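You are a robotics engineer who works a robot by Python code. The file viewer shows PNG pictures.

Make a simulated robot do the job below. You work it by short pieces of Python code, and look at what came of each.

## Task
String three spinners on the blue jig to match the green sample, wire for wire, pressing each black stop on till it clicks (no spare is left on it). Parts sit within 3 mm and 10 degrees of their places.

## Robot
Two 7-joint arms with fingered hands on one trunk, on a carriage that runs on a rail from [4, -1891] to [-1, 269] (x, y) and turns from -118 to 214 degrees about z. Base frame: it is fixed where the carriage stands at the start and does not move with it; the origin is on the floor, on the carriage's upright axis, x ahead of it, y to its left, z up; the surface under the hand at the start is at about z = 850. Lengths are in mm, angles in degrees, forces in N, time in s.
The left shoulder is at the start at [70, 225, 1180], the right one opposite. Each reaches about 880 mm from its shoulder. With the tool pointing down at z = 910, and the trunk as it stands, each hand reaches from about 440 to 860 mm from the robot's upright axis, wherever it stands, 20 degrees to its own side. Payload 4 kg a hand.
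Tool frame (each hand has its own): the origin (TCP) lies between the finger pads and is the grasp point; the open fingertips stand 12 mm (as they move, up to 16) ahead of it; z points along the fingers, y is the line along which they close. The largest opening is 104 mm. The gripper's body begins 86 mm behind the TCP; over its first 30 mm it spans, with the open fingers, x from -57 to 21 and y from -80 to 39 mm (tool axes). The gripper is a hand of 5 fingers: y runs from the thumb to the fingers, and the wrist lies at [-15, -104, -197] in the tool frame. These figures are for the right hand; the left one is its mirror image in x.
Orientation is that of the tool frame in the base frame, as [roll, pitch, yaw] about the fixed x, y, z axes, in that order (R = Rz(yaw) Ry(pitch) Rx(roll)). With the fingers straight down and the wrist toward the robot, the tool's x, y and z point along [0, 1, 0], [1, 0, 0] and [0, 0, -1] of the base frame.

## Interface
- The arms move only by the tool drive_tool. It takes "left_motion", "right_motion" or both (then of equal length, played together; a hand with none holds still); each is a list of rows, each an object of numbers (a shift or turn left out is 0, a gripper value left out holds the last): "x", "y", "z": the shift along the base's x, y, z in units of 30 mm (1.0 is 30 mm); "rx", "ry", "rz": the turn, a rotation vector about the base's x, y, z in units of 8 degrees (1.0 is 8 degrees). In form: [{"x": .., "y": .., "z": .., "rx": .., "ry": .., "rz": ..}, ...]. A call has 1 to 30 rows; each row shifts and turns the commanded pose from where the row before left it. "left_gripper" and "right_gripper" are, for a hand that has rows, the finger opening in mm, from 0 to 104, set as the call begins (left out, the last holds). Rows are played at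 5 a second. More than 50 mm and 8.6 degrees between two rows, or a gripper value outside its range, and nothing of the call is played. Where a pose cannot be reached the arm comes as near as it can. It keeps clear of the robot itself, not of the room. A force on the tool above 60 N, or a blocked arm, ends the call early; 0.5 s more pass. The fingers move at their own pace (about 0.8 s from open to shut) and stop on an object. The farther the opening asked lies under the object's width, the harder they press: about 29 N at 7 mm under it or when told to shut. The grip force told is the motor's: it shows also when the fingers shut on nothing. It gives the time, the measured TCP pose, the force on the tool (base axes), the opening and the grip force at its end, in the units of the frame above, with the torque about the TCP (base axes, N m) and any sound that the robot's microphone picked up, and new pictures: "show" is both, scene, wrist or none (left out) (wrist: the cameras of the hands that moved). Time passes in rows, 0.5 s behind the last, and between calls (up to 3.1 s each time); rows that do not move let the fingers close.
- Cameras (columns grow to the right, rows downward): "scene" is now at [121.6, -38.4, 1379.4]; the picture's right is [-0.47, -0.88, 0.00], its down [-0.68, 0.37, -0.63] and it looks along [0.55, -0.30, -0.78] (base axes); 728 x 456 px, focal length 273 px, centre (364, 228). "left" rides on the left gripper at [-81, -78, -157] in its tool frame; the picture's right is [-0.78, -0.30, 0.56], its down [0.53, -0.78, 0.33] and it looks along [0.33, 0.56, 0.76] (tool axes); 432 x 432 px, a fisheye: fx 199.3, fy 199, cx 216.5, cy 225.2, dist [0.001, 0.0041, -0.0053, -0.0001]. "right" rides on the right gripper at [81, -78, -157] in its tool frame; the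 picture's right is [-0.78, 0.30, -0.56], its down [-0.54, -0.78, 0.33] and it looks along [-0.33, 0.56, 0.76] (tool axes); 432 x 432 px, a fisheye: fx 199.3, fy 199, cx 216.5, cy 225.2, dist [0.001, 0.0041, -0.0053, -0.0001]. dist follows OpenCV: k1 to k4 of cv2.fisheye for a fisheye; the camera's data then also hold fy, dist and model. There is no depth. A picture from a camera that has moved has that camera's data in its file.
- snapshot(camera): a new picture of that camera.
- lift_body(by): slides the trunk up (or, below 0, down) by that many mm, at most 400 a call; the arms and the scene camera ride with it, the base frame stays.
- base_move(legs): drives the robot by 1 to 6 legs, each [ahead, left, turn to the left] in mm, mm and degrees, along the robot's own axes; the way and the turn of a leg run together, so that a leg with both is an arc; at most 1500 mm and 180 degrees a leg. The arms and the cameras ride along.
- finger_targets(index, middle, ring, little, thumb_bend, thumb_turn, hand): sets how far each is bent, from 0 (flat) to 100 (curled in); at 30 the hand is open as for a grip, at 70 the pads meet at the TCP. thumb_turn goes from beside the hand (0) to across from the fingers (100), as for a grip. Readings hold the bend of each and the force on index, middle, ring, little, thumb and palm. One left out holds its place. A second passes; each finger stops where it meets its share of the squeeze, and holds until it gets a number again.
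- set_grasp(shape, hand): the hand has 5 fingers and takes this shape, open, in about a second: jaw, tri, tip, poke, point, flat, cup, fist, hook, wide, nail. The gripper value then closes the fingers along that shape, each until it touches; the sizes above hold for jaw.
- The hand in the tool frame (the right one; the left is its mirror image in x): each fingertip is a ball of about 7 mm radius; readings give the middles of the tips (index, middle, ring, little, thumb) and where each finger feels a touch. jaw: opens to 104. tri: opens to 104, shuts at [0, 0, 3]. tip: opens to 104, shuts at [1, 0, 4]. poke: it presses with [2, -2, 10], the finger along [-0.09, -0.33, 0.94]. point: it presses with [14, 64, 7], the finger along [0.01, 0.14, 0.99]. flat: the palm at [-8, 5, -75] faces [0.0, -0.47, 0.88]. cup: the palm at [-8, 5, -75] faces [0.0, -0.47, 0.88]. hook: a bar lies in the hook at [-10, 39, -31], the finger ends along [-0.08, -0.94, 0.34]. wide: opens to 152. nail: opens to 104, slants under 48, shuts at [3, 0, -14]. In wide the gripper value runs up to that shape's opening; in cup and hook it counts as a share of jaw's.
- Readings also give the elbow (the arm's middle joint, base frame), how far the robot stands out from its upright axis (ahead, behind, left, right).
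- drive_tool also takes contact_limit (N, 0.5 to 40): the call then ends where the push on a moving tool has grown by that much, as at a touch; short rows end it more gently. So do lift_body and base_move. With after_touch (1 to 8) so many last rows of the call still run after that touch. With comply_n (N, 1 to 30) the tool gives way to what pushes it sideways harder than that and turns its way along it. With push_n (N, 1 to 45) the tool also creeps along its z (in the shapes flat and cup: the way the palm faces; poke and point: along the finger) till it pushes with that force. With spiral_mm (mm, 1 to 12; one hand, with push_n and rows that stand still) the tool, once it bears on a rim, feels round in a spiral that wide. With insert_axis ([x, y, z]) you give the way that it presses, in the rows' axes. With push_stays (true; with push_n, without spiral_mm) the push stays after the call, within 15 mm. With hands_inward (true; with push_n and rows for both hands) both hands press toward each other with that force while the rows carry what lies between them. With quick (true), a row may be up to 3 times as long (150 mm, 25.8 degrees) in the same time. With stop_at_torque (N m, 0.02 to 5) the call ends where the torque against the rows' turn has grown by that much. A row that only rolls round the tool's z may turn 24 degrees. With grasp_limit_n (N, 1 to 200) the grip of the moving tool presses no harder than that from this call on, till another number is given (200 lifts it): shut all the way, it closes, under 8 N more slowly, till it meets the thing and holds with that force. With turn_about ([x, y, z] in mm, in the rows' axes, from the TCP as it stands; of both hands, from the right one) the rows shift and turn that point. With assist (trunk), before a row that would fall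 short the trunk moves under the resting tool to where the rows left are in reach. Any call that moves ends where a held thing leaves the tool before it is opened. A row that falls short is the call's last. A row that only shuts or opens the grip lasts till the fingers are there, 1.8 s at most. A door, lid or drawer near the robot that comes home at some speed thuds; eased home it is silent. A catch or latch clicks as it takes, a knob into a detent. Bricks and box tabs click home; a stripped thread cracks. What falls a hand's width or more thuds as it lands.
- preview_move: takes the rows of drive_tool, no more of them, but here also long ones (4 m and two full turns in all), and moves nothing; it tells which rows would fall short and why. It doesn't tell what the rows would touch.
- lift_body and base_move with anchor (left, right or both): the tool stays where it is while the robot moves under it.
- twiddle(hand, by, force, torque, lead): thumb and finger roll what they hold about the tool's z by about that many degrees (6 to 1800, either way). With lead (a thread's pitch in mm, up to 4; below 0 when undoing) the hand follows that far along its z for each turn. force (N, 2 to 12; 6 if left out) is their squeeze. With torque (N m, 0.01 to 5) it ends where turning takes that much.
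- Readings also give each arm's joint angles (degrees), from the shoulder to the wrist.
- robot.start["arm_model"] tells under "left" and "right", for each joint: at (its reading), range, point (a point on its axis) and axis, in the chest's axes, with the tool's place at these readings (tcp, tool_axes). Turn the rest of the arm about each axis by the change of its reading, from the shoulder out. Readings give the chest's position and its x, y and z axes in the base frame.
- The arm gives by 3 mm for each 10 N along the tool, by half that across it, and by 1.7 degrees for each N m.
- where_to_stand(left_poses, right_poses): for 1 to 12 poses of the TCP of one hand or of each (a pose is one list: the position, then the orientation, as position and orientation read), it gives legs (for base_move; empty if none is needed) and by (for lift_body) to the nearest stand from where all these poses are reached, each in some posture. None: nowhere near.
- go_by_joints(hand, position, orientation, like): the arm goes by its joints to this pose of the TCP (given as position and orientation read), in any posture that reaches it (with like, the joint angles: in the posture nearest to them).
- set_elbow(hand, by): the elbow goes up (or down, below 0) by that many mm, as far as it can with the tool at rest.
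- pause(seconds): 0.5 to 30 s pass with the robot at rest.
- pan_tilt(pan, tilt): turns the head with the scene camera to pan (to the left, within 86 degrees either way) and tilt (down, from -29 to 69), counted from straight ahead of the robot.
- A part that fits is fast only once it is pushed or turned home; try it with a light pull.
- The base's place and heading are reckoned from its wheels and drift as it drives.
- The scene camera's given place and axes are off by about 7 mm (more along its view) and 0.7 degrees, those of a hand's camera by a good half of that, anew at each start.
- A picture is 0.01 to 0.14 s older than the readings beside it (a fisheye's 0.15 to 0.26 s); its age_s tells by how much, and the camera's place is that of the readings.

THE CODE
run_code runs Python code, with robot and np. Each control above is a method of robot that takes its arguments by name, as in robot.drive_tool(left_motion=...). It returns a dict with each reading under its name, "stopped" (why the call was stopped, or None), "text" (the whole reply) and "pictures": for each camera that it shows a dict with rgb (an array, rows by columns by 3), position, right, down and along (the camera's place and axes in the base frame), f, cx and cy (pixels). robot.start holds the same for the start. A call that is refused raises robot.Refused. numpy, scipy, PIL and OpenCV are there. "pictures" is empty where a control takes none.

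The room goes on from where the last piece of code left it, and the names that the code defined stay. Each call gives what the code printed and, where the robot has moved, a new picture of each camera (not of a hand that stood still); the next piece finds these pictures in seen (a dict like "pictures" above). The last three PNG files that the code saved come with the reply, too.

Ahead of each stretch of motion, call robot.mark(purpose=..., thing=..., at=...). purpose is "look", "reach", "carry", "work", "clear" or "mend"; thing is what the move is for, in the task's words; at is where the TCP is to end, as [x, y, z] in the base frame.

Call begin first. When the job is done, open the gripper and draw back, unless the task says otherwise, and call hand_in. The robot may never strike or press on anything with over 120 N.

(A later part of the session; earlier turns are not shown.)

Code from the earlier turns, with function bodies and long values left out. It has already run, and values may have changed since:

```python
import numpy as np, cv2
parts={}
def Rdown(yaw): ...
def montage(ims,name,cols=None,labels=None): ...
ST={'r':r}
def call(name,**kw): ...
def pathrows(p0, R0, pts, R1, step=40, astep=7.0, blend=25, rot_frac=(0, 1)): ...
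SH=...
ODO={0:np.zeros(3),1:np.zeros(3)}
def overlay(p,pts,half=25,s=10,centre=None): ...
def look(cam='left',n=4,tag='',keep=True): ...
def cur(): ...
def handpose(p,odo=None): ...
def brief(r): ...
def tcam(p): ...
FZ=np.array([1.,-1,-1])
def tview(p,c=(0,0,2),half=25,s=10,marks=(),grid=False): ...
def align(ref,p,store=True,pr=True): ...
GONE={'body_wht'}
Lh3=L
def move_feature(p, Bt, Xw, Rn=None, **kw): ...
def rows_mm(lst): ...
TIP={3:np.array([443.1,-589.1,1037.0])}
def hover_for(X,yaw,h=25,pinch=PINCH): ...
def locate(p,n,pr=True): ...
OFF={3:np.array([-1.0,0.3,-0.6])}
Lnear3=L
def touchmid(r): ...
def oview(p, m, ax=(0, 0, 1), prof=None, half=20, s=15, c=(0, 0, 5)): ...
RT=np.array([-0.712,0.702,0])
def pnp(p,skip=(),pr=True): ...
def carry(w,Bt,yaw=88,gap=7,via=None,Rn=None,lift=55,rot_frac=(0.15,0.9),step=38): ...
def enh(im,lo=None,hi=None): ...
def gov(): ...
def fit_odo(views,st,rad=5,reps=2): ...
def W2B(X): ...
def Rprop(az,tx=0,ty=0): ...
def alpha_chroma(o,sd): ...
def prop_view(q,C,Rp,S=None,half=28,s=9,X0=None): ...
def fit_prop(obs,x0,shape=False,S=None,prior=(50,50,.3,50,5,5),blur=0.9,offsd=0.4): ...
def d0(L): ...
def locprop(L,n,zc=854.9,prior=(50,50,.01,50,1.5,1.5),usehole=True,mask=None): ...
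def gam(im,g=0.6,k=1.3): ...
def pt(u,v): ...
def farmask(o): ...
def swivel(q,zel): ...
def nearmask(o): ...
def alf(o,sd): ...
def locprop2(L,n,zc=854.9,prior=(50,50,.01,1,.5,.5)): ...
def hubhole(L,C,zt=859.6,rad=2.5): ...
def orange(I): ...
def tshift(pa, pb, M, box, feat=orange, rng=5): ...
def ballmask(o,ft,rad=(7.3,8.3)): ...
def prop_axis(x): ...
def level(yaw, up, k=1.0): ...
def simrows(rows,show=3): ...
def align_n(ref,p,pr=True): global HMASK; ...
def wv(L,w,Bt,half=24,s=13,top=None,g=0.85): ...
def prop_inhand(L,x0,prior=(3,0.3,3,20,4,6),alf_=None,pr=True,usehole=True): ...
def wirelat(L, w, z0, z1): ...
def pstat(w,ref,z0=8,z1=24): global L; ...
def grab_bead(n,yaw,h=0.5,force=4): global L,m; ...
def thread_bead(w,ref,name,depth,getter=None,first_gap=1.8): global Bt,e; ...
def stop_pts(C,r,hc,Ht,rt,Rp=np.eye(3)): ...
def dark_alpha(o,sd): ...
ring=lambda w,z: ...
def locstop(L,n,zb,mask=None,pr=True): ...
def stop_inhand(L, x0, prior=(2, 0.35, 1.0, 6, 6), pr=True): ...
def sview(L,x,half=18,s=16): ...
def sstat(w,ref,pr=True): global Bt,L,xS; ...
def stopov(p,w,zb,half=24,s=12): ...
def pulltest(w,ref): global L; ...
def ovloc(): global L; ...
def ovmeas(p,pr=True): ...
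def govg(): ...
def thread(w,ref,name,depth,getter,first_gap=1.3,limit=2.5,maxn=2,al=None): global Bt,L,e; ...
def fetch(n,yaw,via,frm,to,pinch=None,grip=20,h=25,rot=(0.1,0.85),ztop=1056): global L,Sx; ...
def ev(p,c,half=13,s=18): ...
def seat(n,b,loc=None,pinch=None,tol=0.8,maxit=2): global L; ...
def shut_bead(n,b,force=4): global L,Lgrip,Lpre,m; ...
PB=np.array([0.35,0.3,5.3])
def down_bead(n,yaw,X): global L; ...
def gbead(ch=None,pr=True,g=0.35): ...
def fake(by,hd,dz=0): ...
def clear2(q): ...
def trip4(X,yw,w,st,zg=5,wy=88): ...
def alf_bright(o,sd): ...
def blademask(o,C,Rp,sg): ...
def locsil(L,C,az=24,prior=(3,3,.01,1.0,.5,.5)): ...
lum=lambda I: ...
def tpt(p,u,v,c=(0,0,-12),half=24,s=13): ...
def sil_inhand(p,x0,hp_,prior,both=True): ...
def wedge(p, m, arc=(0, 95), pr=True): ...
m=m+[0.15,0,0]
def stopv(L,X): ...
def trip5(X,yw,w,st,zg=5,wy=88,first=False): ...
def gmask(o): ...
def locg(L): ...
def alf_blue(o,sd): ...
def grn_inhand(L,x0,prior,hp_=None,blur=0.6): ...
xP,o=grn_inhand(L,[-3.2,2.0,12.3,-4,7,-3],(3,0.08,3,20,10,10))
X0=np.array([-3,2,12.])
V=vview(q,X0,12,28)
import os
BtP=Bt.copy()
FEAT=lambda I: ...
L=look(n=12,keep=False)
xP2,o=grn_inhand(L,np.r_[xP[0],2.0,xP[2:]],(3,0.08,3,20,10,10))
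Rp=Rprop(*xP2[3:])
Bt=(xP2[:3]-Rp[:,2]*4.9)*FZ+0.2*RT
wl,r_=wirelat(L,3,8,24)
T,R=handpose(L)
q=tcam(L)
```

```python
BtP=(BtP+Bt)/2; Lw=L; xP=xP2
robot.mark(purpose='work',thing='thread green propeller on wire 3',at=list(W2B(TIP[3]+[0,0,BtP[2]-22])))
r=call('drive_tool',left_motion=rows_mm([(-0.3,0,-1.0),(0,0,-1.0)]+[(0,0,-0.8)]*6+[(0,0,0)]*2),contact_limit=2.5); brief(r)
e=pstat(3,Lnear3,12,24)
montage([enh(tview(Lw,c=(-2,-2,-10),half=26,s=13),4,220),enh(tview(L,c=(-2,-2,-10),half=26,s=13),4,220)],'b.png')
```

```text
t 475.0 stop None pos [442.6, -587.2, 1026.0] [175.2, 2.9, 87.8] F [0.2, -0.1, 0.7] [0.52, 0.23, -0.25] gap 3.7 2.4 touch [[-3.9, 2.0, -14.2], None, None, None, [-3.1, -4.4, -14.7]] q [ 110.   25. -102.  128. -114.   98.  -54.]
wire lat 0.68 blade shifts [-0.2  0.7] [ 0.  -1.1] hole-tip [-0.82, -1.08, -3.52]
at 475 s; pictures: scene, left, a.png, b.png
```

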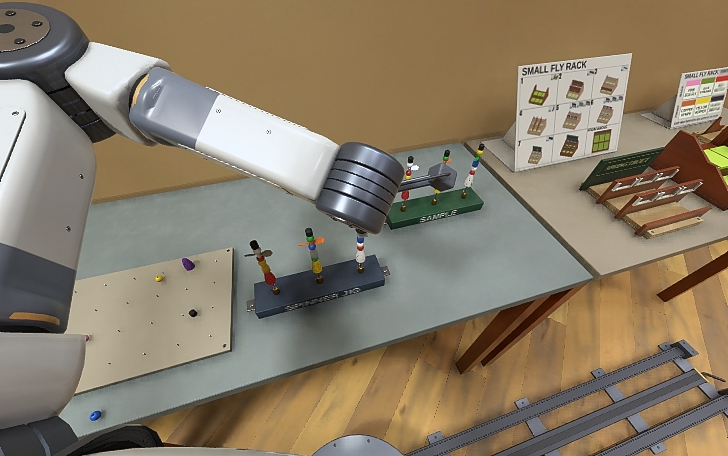

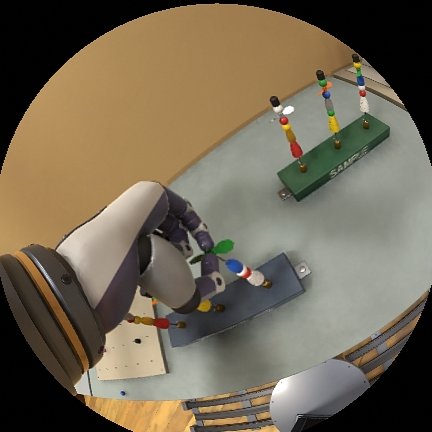

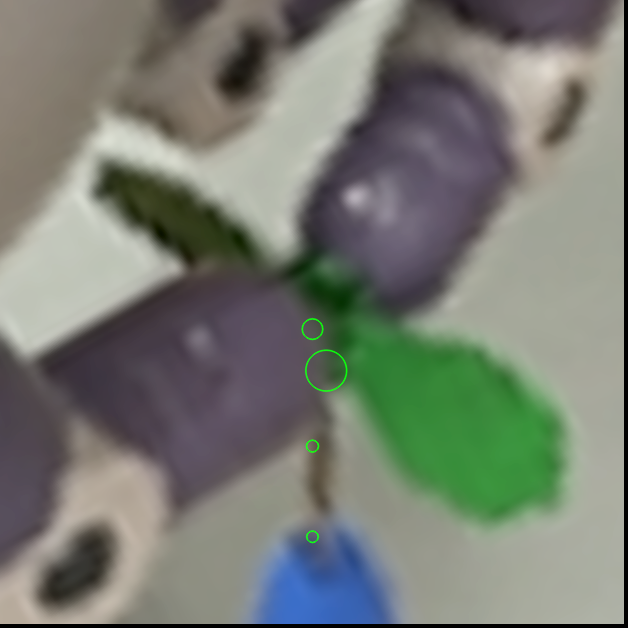

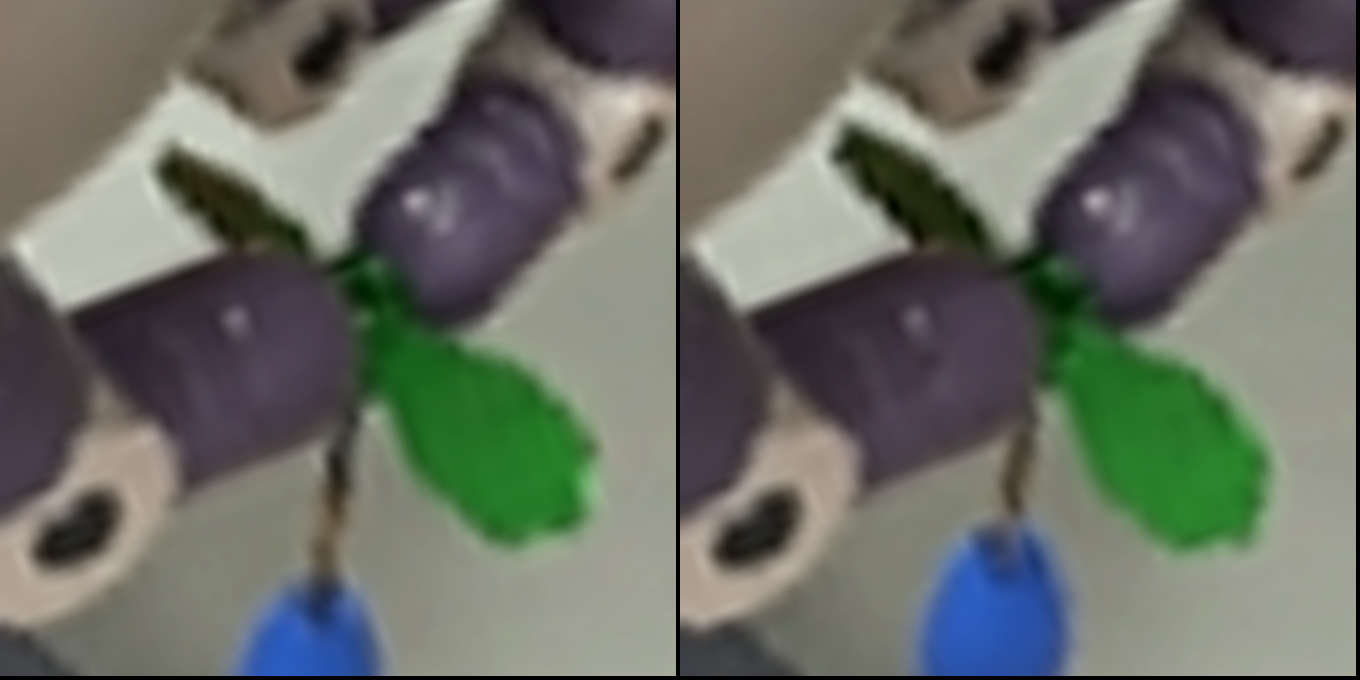

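```python
r=call('drive_tool',left_motion=rows_mm([(0.4,0.5,-0.5),(0.25,0.35,-0.8)]+[(0,0,-0.9)]*4+[(0,0,0)]*2),contact_limit=2.5); brief(r)
e=pstat(3,Lnear3,16,24)
montage([enh(tview(Lw,c=(-2,-2,-10),half=26,s=13),4,220),enh(tview(L,c=(-2,-2,-10),half=26,s=13),4,220)],'b.png')
```

```text
t 476.8 stop None pos [445.3, -587.0, 1020.6] [175.0, 2.8, 87.8] F [0.1, 0.7, -0.2] [-0.05, -0.35, -0.33] gap 3.7 2.1 touch [[-4.3, 1.0, -14.0], None, None, None, [-3.1, -4.7, -14.8]] q [ 109.   25. -103.  128. -115.   98.  -54.]
wire lat 0.54 blade shifts [-0.1  0.3] [-0.  -0.4] hole-tip [0.26, -1.07, -8.19]
at 477 s; pictures: scene, left, a.png, b.png
```

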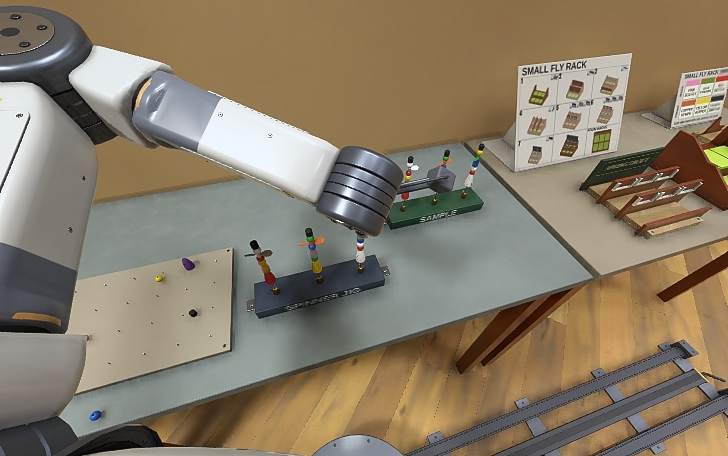

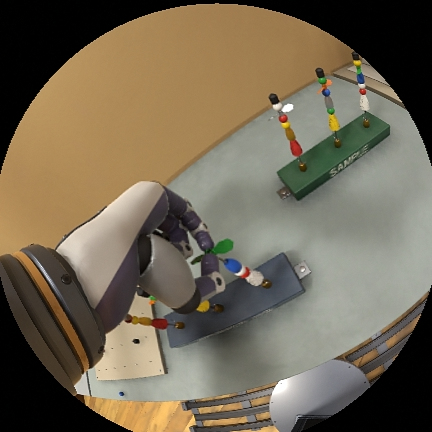

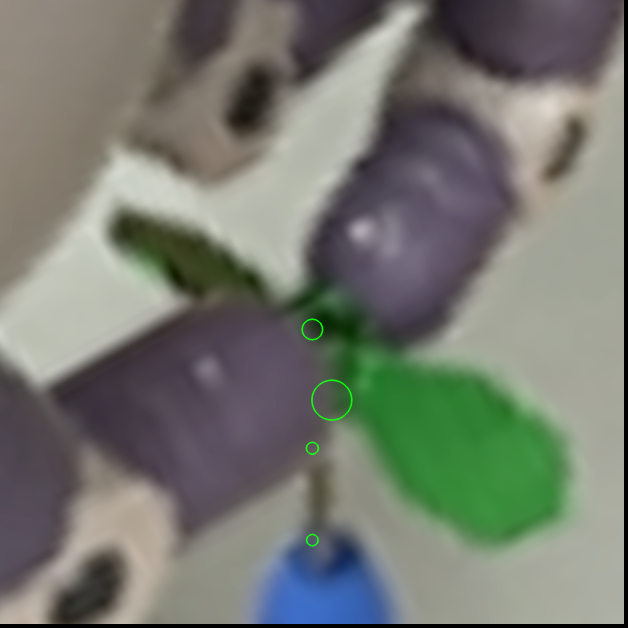

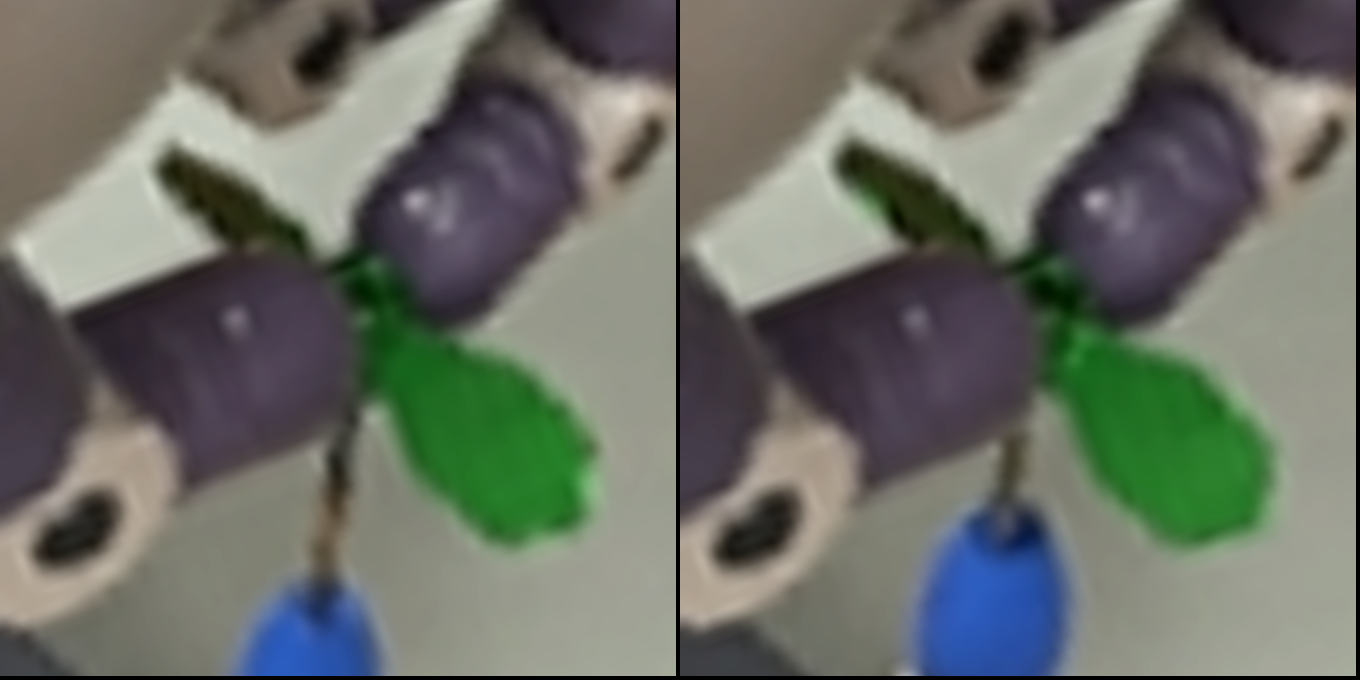

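```python
r=call('drive_tool',left_motion=rows_mm([(-0.1,0.5,-1.5),(0,0.3,-2.5),(0,0,-3),(0,0,-3.5),(0,0,-3.3)]+[(0,0,0)]*2),contact_limit=2.5); brief(r)
e=pstat(3,Lnear3,24,28)
montage([enh(tview(L,c=(-2,-2,-14),half=26,s=14),4,220)],'b.png')
```

```text
t 478.4 stop None pos [442.9, -585.9, 1007.8] [175.0, 2.8, 87.8] F [-0.5, 0.3, 0.3] [0.21, -0.21, 0.09] gap 3.7 2.0 touch [[-4.3, 1.0, -14.0], None, None, None, [-2.3, -4.6, -14.6]] q [ 108.   25. -104.  128. -117.   98.  -53.]
wire lat 0.38 blade shifts [0.1 0.1] [-0.  -0.2] hole-tip [-0.52, -0.12, -21.23]
at 478 s; pictures: scene, left, a.png, b.png
```

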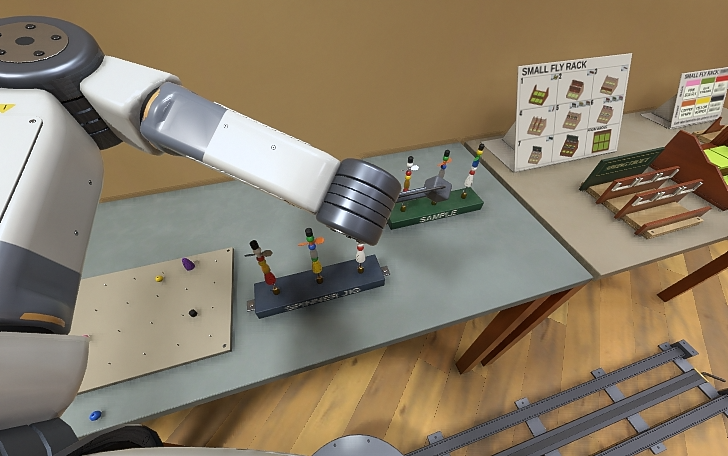

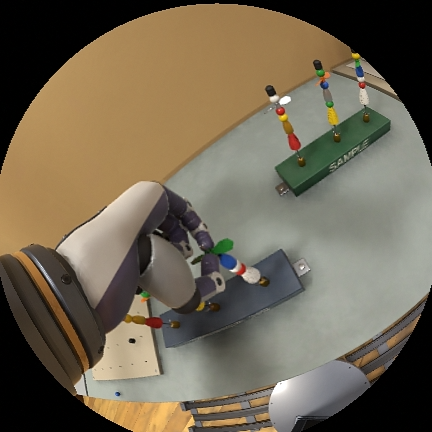

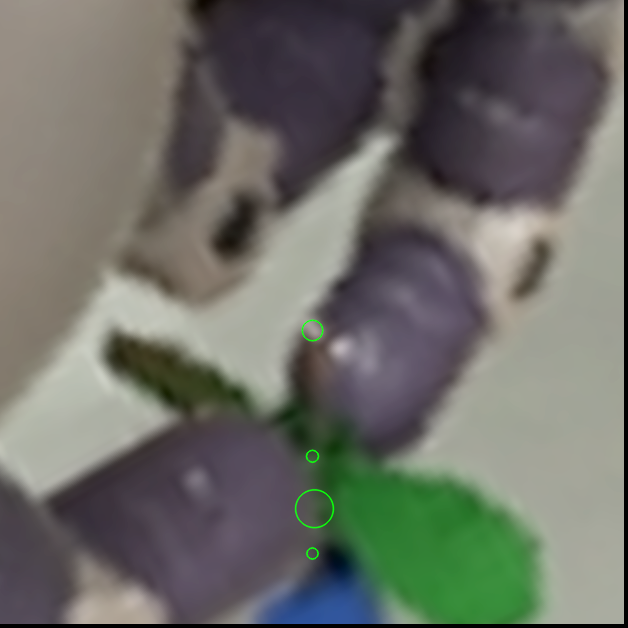

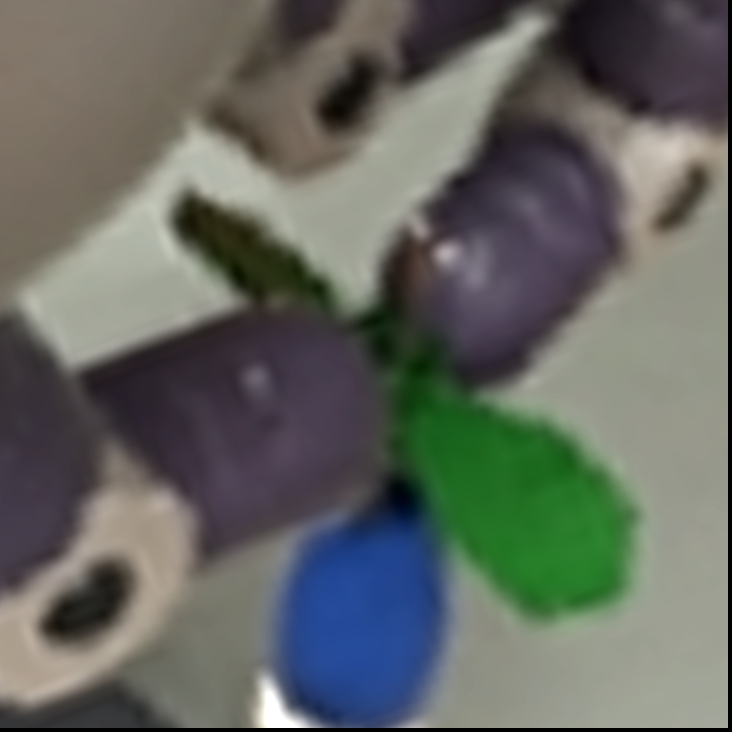

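```python
p0,R0=cur(); up=1085-p0[2]
robot.mark(purpose='clear',thing='green propeller on wire 3',at=[p0[0]+8,p0[1],1085])
r=call('drive_tool',left_motion=rows_mm([(0,0,0),(0,0,0),(0,0,up*.12),(0,0,up*.25),(2,0,up*.35),(6,0,up*.28)]),left_gripper=22); brief(r)
L=look(keep=False); Sx=look('scene',4,keep=False)
montage([overlay(Sx,[(TIP[3],0.4)],40,8,centre=TIP[3]-[0,0,25]),overlay(L,[(TIP[3],0.4)],40,8,centre=TIP[3]-[0,0,25])],'b.png')
n='yel1'; yaw=130
H=W2B(hover_for(parts[n],yaw,25,PB)); p0,R0=cur()
rows=pathrows(p0,R0,[(520,-480,1092),(555,-260,1040),H+[0,-6,60],H],Rdown(yaw),45,blend=60,rot_frac=(0.1,0.85))
s=robot.preview_move(left_motion=rows+rows_mm([(0,0,-26)])).get('left hand would fall short'); print(len(rows),s); simrows(rows+rows_mm([(0,0,-26)]),show=5); assert not s
robot.mark(purpose='reach',thing='yellow bead',at=list(H))
r=call('set_grasp',shape='tip',hand='left')
r=call('drive_tool',left_motion=rows+rows_mm([(0,0,0)]*3),left_gripper=20); brief(r)
L=look(tag='hov_'+n); pnp(L,skip=(n,)); X=locate(L,n)
T,R=handpose(L); montage([enh(oview(L,R.T@(X-T),prof=SH['bead']),8,240)],'a.png'); print('pin in tool',(R.T@(np.array([571,-166,866])-T)).round(1))
```

```text
t 480.7 stop None pos [450.7, -585.3, 1084.5] [175.2, 2.9, 87.7] F [-0.2, -0.6, -0.5] None gap 21.9 0.1 touch None q [ 115.   28.  -97.  125. -107.  100.  -61.]
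13 None
[ 463. -570. 1085.] [175.   3.  88.] {'wrist': 207, 'fore': 209, 'flange': 127, 'hand': 58, 'cam': 186} [478.0, -252.0, 1306.0]
[ 538. -367. 1065.] [178.   2. 108.] {'wrist': 174, 'fore': 185, 'flange': 117, 'hand': 51, 'cam': 162} [418.0, -61.0, 1246.0]
[ 552. -175.  957.] [-180.    0.  130.] {'wrist': 164, 'fore': 177, 'flange': 172, 'hand': 177, 'cam': 155} [290.0, 39.0, 1163.0]
[ 552. -164.  873.] [-180.    0.  130.] {'wrist': 147, 'fore': 156, 'flange': 152, 'hand': 187, 'cam': 146} [295.0, 37.0, 1165.0]
min {'wrist': 147, 'fore': 156, 'flange': 117, 'hand': 51, 'cam': 146} [ 102.   96. -124.  128. -142.   83.  -72.]
t 485.0 stop None pos [552.4, -162.3, 898.3] [179.7, -0.1, 129.9] F [0.7, -0.2, -0.5] [0.35, -0.04, -0.47] gap 19.0 0.1 touch None q [ 101.   98. -117.  130. -139.   86.  -76.]
pnp {'pink': 0.27, 'blu2': 0.15, 'stop1': 0.18} pins [0.23 0.27 0.07 0.26 0.18 0.15 0.06 0.26 0.26 0.18 0.39 0.04] dv [ 0.07  2.02 -0.39  0.02 -0.01 -0.08] sd [0.13 0.14 0.25]
yel1 at [ 552.6 -164.2  868.6] was [ 552.8 -164.2  868.6] in tool [-1.4, -2.38, 29.54]
pin in tool [-14.6  10.5  32.2]
at 485 s; pictures: scene, left, b.png, a.png
```

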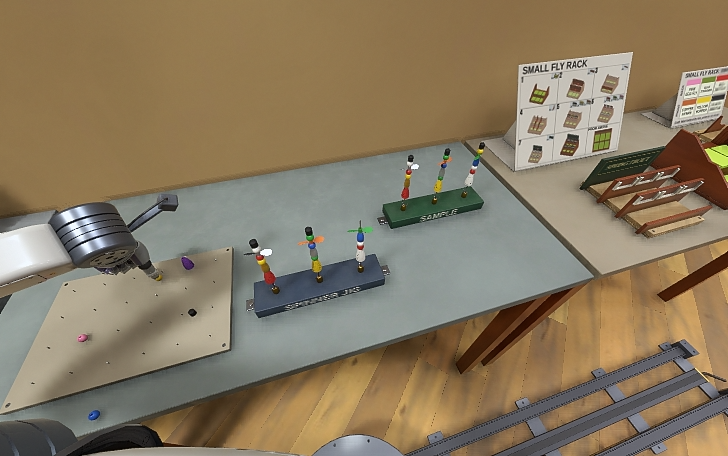

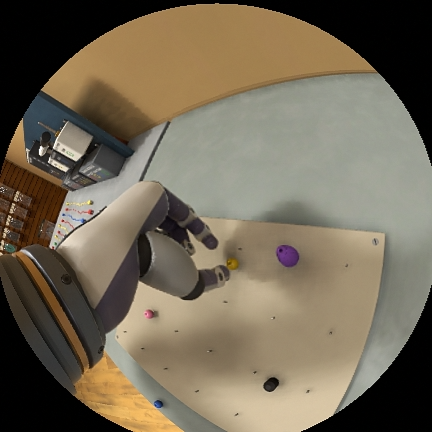

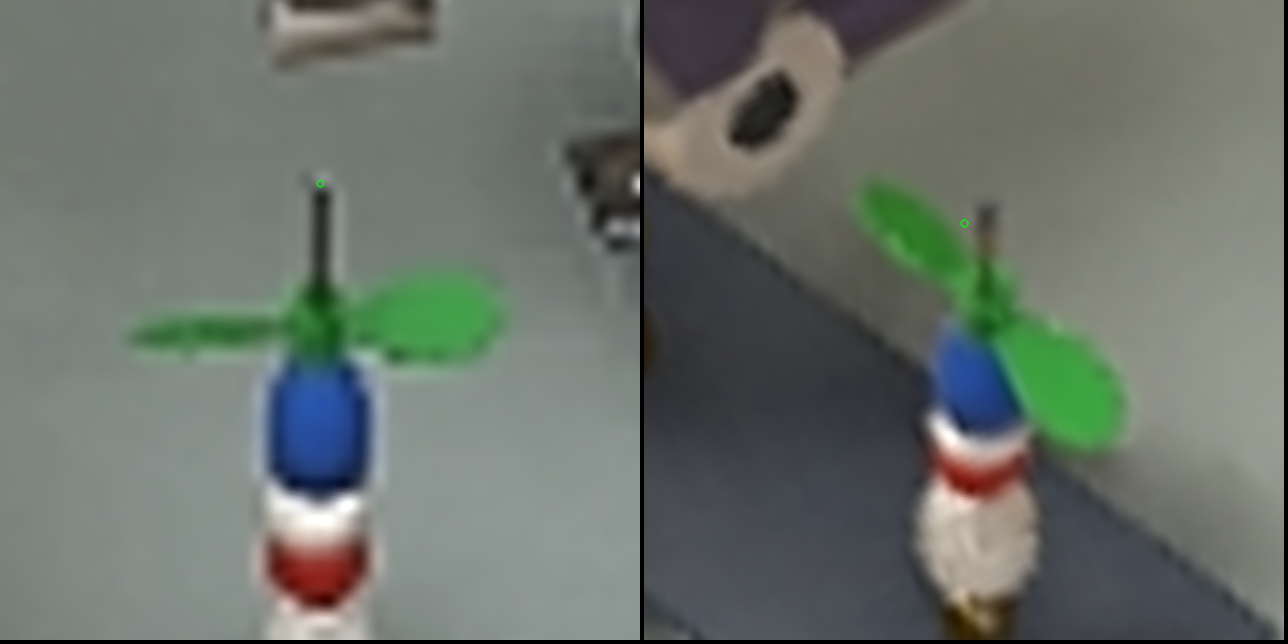

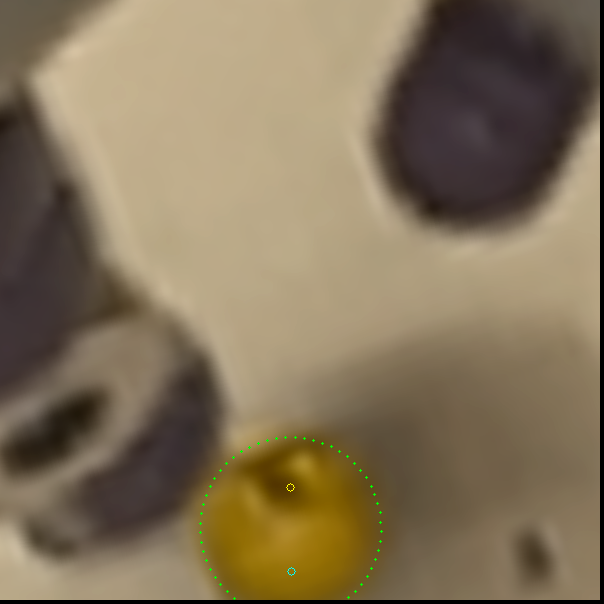

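```python
b=down_bead(n,yaw,X); print(b,ST['r'].get('left_touch'))
montage([enh(oview(L,b,prof=SH['bead']),8,220)],'a.png')
```

```text
shift [-0.71, -2.97, -23.95]
t 486.7 stop None pos [551.7, -165.8, 874.3] [-180.0, 0.1, 129.9] F [1.0, 0.2, -0.8] [-0.3, -0.06, -0.52] gap 19.0 0.1 touch None q [  98.   96. -120.  129. -141.   83.  -72.]
pnp {'blu2': 0.09, 'stop1': 0.18} pins [0.17 0.16 0.13 0.24 0.27 0.19 0.38 0.39 0.32 0.48 0.32] dv [-0.73  0.77  0.45  0.01  0.   -0.04] sd [0.14 0.14 0.26]
part in tool (map) [0.49, 1.42, 5.39]
yel1 at [ 552.8 -164.3  868.6] was [ 552.7 -164.2  868.6] in tool [0.41, 1.39, 5.39]
moved [ 0.7  0.7 -0.1] None [-0.09, 0.08, -0.19]
yel1 at [ 552.9 -163.8  868.6] was [ 552.7 -164.2  868.6] in tool [0.29, 0.85, 6.34]
moved [ 0.4  0.3 -1. ] None [0.29, -0.09, -0.07]
yel1 at [ 552.8 -163.7  868.6] was [ 552.7 -164.2  868.6] in tool [0.26, 0.79, 5.77]
[0.3 0.8 5.8] None
at 488 s; pictures: scene, left, a.png
```

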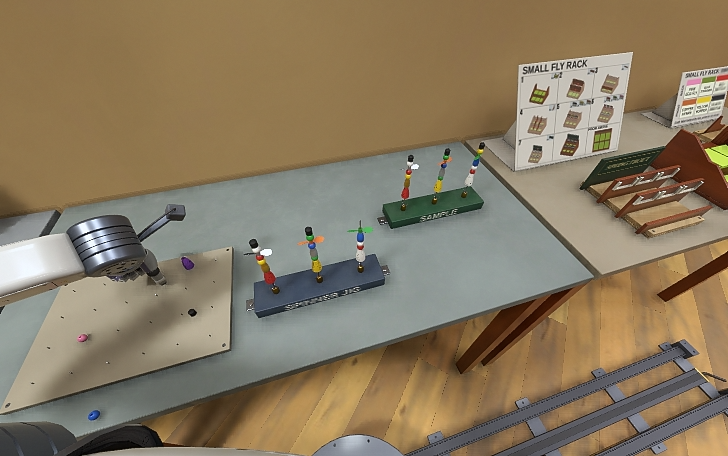

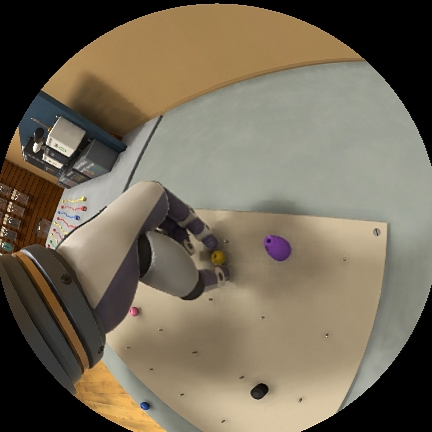

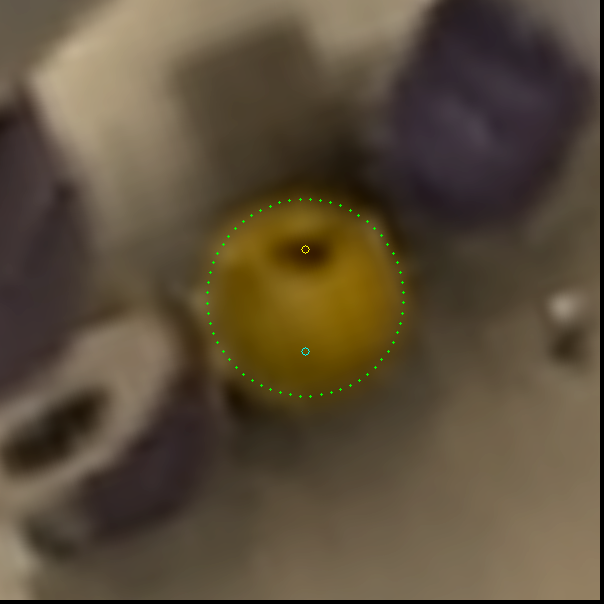

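```python
Bt=shut_bead(n,b); print(Bt)
```

```text
t 489.6 stop None pos [551.8, -164.2, 875.4] [-180.0, 0.1, 129.9] F [1.0, 0.0, -0.1] [-0.1, -0.19, 0.24] gap 8.1 3.4 touch [[-0.2, 4.8, 5.0], None, None, None, [-3.3, -6.6, 3.6]] q [  98.   96. -120.  129. -141.   83.  -72.]
[[-0.8, 10.4, 4.2], [9.0, -2.9, -53.9], [24.9, -6.7, -60.8], [35.1, -8.0, -66.9], [-0.6, -11.9, 2.3]] [-1.8 -0.9  4.3]
m [-1.3 -0.5  5.8]
  in hand [-0.0, 0.0] [-0.09, 0.18] top hole -0.54 -3.21 tilt 0.4 -0.1
[-1.4 -0.5 12.2]
at 490 s; pictures: scene, left, a.png
```

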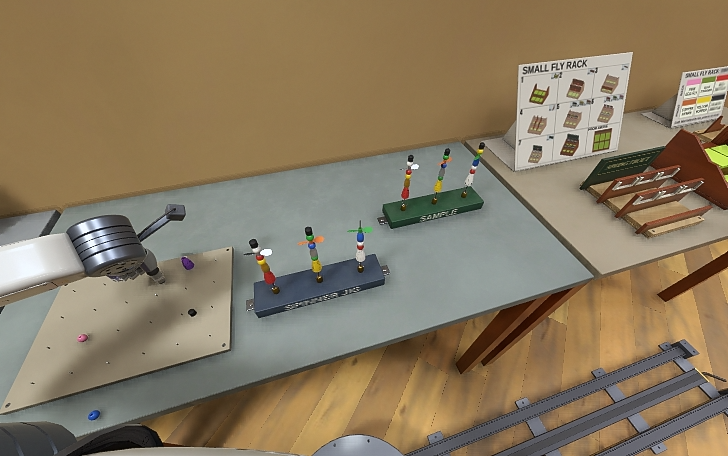

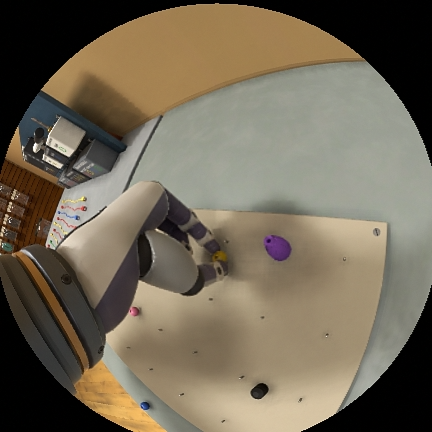

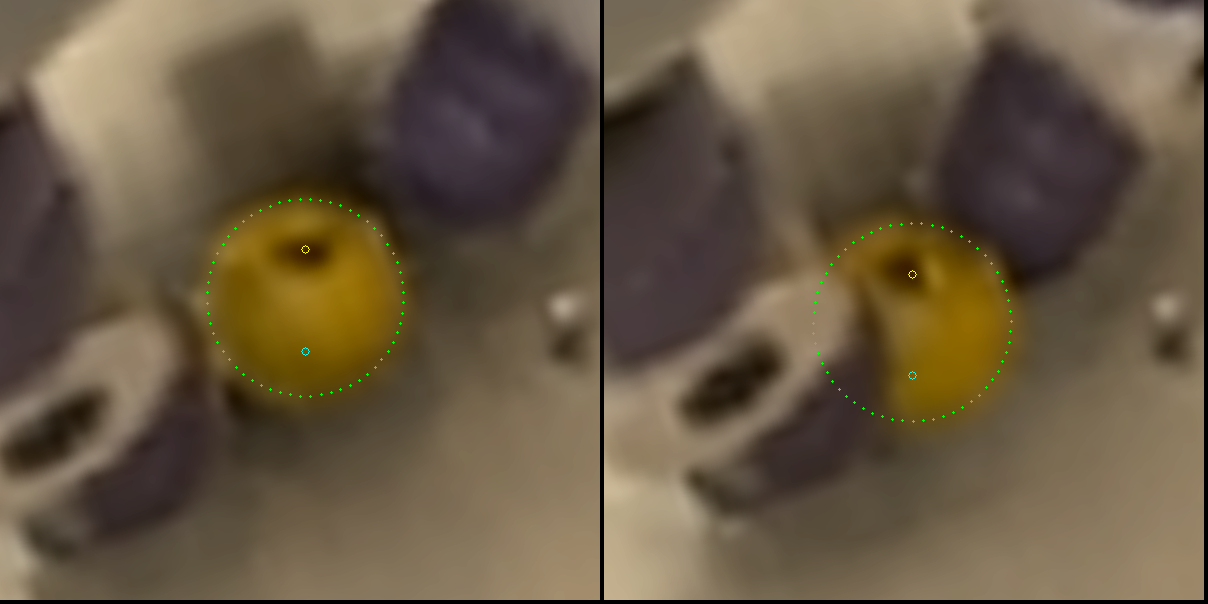

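```python
GONE.add(n); OFF[3]=W2B(TIP[3])-TIP[3]+np.array([0.5,-0.8,-0.3]); print(OFF[3])
robot.mark(purpose='carry',thing='yellow bead to wire 3',at=list(W2B(TIP[3]+[0,0,19])))
r=carry(3,Bt,88,gap=7,via=[(555,-260,1045),(520,-490,1095)],lift=60)
L=look(keep=False,n=6); L['dv']=d0(L); align(Lh3,L); Bt=gbead(); T,R=handpose(L); print(Bt,'hole-tip',(T+R@Bt-TIP[3]).round(2),'wire lat',wirelat(L,3,8,16)[0],touchmid(r))
montage([enh(oview(L,m,prof=SH['bead']),8,230),wv(L,3,Bt)],'a.png')
```

```text
[-1.7  0.2 -0.3]
t 494.0 stop None pos [440.8, -588.6, 1056.1] [179.7, 0.0, 88.0] F [0.8, -1.0, -0.2] [-0.21, 0.2, -0.34] gap 8.2 4.2 touch [[-0.4, 5.1, 4.3], None, None, None, [-1.7, -6.9, 3.9]] q [ 114.   26.  -99.  124. -104.   98.  -61.]
align 18871 cc 0.79 [-2.52  1.03  2.13 -0.2  -0.06 -0.08] sd [0.08 0.07 0.06 0.01 0.01 0.01]
  in hand [0.36, -0.17] [0.33, 0.07] top hole 0.34 -2.95 tilt -0.1 -0.5
[-1.4 -0.2 12.2] hole-tip [-1.9  0.8  8.2] wire lat -0.3921711705358572 [-1.1 -0.9  4.1]
at 494 s; pictures: scene, left, a.png
```

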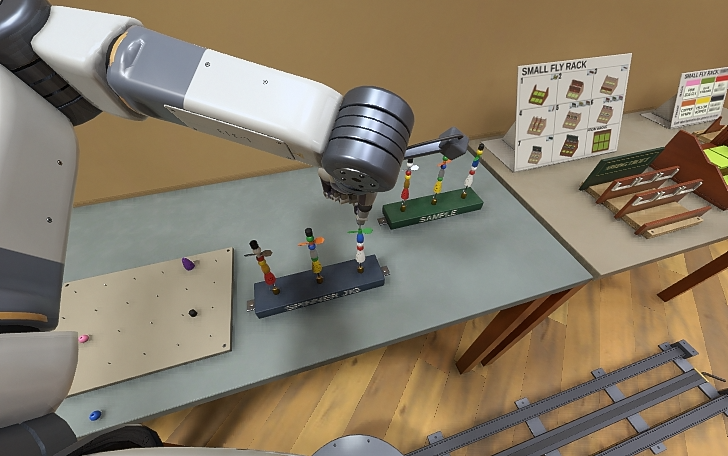

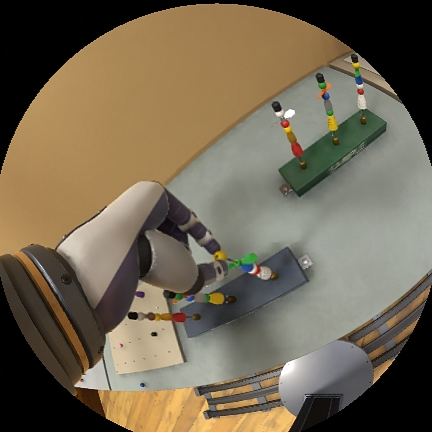

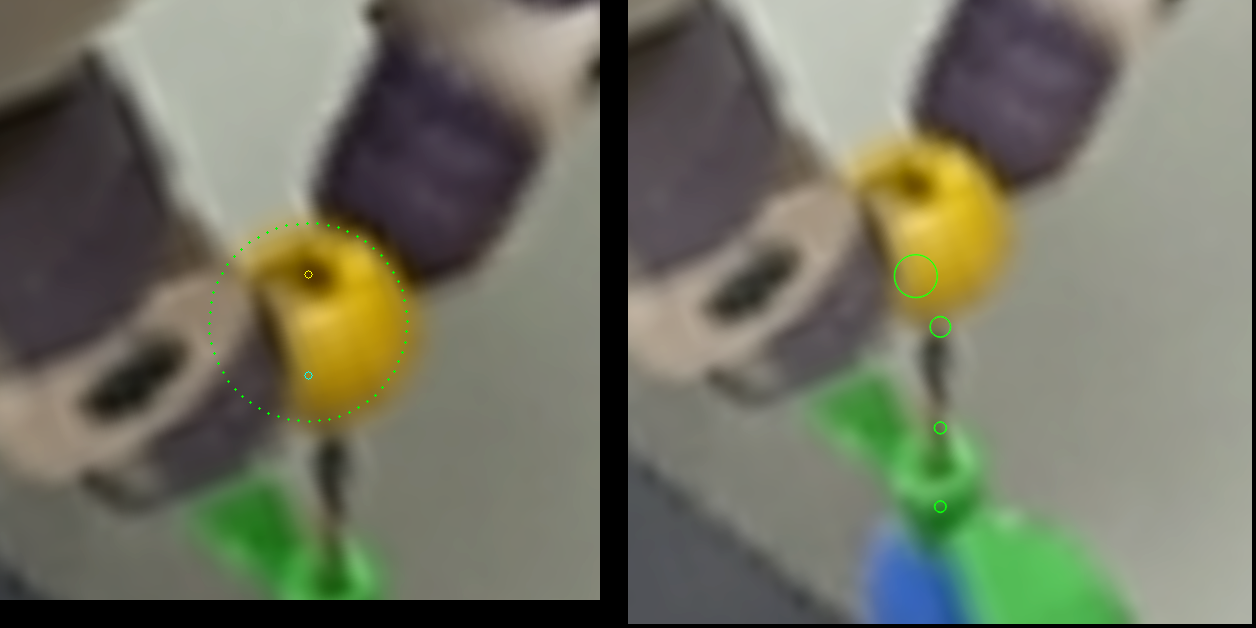

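```python
e=thread(3,Lh3,'yellow bead',17.5,gbead)
```

```text
in hand [0.36, -0.17] [0.33, 0.07] top hole 0.34 -2.95 tilt -0.1 -0.5
shift [1.87, -0.82, -6.87]
t 495.1 stop None pos [444.1, -586.4, 1049.0] [179.8, 0.0, 88.0] F [0.2, 0.1, -0.3] [-0.01, -0.22, 0.41] gap 8.2 3.8 touch [[0.1, 5.4, 4.7], None, None, None, [-1.4, -5.9, 4.9]] q [ 113.   26. -100.  124. -105.   98.  -61.]
  in hand [0.37, -0.13] [0.32, 0.07] top hole 0.34 -3.03 tilt -0.1 -0.4
hole-tip [1.19, 1.2, 0.79]
  in hand [0.34, -0.16] [0.3, 0.05] top hole 0.32 -2.95 tilt -0.1 -0.5
hole-tip [-0.02, 0.41, 1.05]
t 498.2 stop None pos [442.7, -589.7, 1030.5] [179.8, -0.1, 87.9] F [-1.4, 0.7, 0.9] None gap 7.6 4.1 touch [[-1.3, 4.6, 4.9], None, None, None, [-1.3, -5.5, 4.2]] q [ 111.   25. -102.  124. -107.   97.  -59.]
align 17812 cc 0.69 [-1.27 -0.25  3.34 -0.05 -0.09 -0.06] sd [0.08 0.08 0.07 0.01 0.02 0.01]
hole-tip (world) [0.5, -1.11, -17.15] eul [179.8  -0.   88.1]
at 498 s; pictures: scene, left, b.png
```

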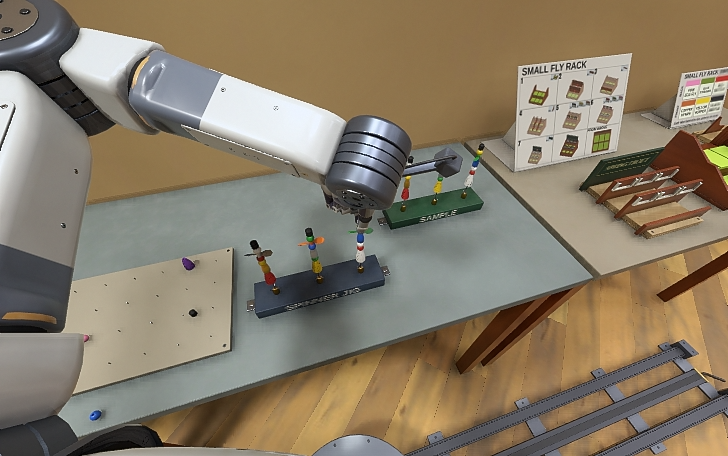

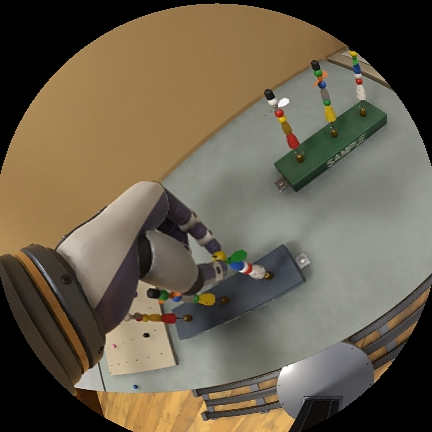

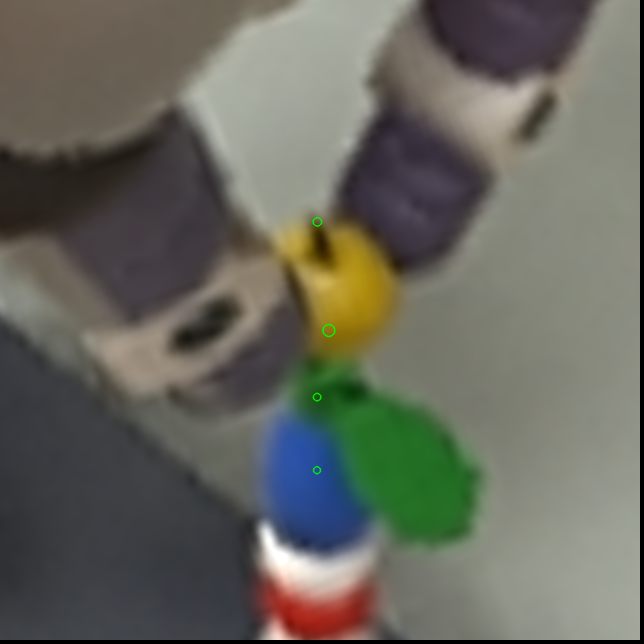

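```python
print(trip5(parts['stop1'],130,3,(-450.6,-26,0)))
for st in [(-450.6,-26,0),(-450.6,-26,60),(-450.6,-26,120),(-450.6,-26,-60),(-450.6,-14,0),(-450.6,-8,0),(-450.6,0,0),(-450.6,6,0)]:
    print(st,[yw for yw in (88,100,110,120,130,140) if trip5(parts['stop1'],yw,3,st) is None])
```

```text
row 3, 4, 5, 6 (row 3: joint 4 at its end (1 is at the shoulder); short by 161.0 mm and 15.0 degrees; another posture of the arm reaches the last pose; with assist the robot looks for a place from which the rows are in reach)
(-450.6, -26, 0) []
(-450.6, -26, 60) []
(-450.6, -26, 120) [140]
(-450.6, -26, -60) []
(-450.6, -14, 0) [130, 140]
(-450.6, -8, 0) [88, 100, 110, 120, 130, 140]
(-450.6, 0, 0) [88, 100, 110, 120, 130, 140]
(-450.6, 6, 0) [88, 100, 110, 120, 130, 140]
at 498 s; pictures: scene
```

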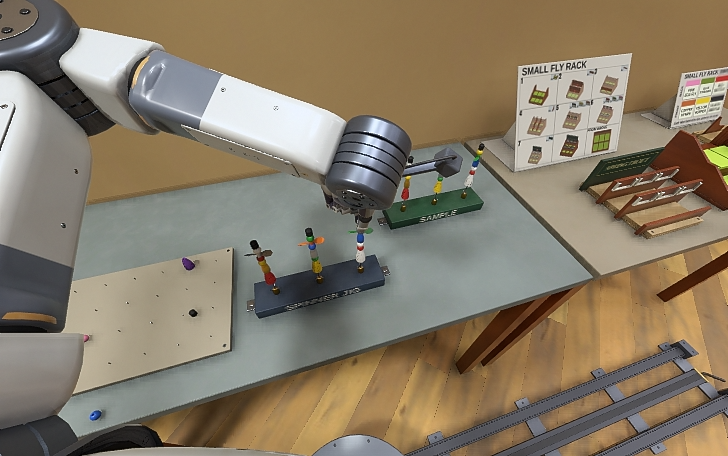

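```python
p0,R0=cur(); up=1098-p0[2]
robot.mark(purpose='clear',thing='yellow bead on wire 3',at=[p0[0]+10,p0[1],1098])
r=call('drive_tool',left_motion=rows_mm([(0,0,0),(0,0,0),(0,0,up*.12),(0,0,up*.28),(4,0,up*.35),(8,0,up*.25)]),left_gripper=20); brief(r)
Sx=look('scene',6,keep=False); L=look(keep=False)
montage([overlay(Sx,[(TIP[3],0.4)],40,8,centre=TIP[3]-[0,0,25]),overlay(L,[(TIP[3],0.4)],40,8,centre=TIP[3]-[0,0,25])],'b.png')
robot.mark(purpose='reach',thing='black stop',at=[447,-244,899])
r=call('base_move',legs=[[0,0,24]]); brief(r); print(r['robot x, y, heading'],r['right_position'])
STAND=4; ODO[4]=ODO[3].copy()
S=look('scene',8,tag='st4'); L=look('left',6,tag='st4'); fit_odo([S,L],4)
montage([overlay(S,[(TIP[3],0.4)],30,10,centre=TIP[3]-[0,0,15]),overlay(L,[(TIP[3],0.4)],30,10,centre=TIP[3]-[0,0,15])],'a.png')
```

```text
t 500.5 stop None pos [453.7, -589.5, 1100.8] [179.7, -0.1, 88.0] F [0.7, -0.3, 0.2] None gap 20.5 0.0 touch None q [ 117.   27.  -96.  120. -100.  100.  -67.]
t 502.0 stop None pos [471.2, -390.3, 1098.8] [179.8, 0.0, 112.1] F [1.3, 0.9, 0.1] None gap 20.5 0.0 touch None q [ 117.   27.  -96.  120. -100.  100.  -67.]
[-0.4, -451.2, -1.8] [399.4, -929.4, 1261.6]
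odo [0.44 0.09 0.2 ] [1.32 1.31 0.18] [array([ 0.01,  0.  , -0.06,  0.01, -0.  ,  0.  ])] [('scene', 'st4', {'pink': 0.16, 'blu2': 0.13, 'stop1': 0.12})]
at 502 s; pictures: scene, right, left, b.png, a.png
```

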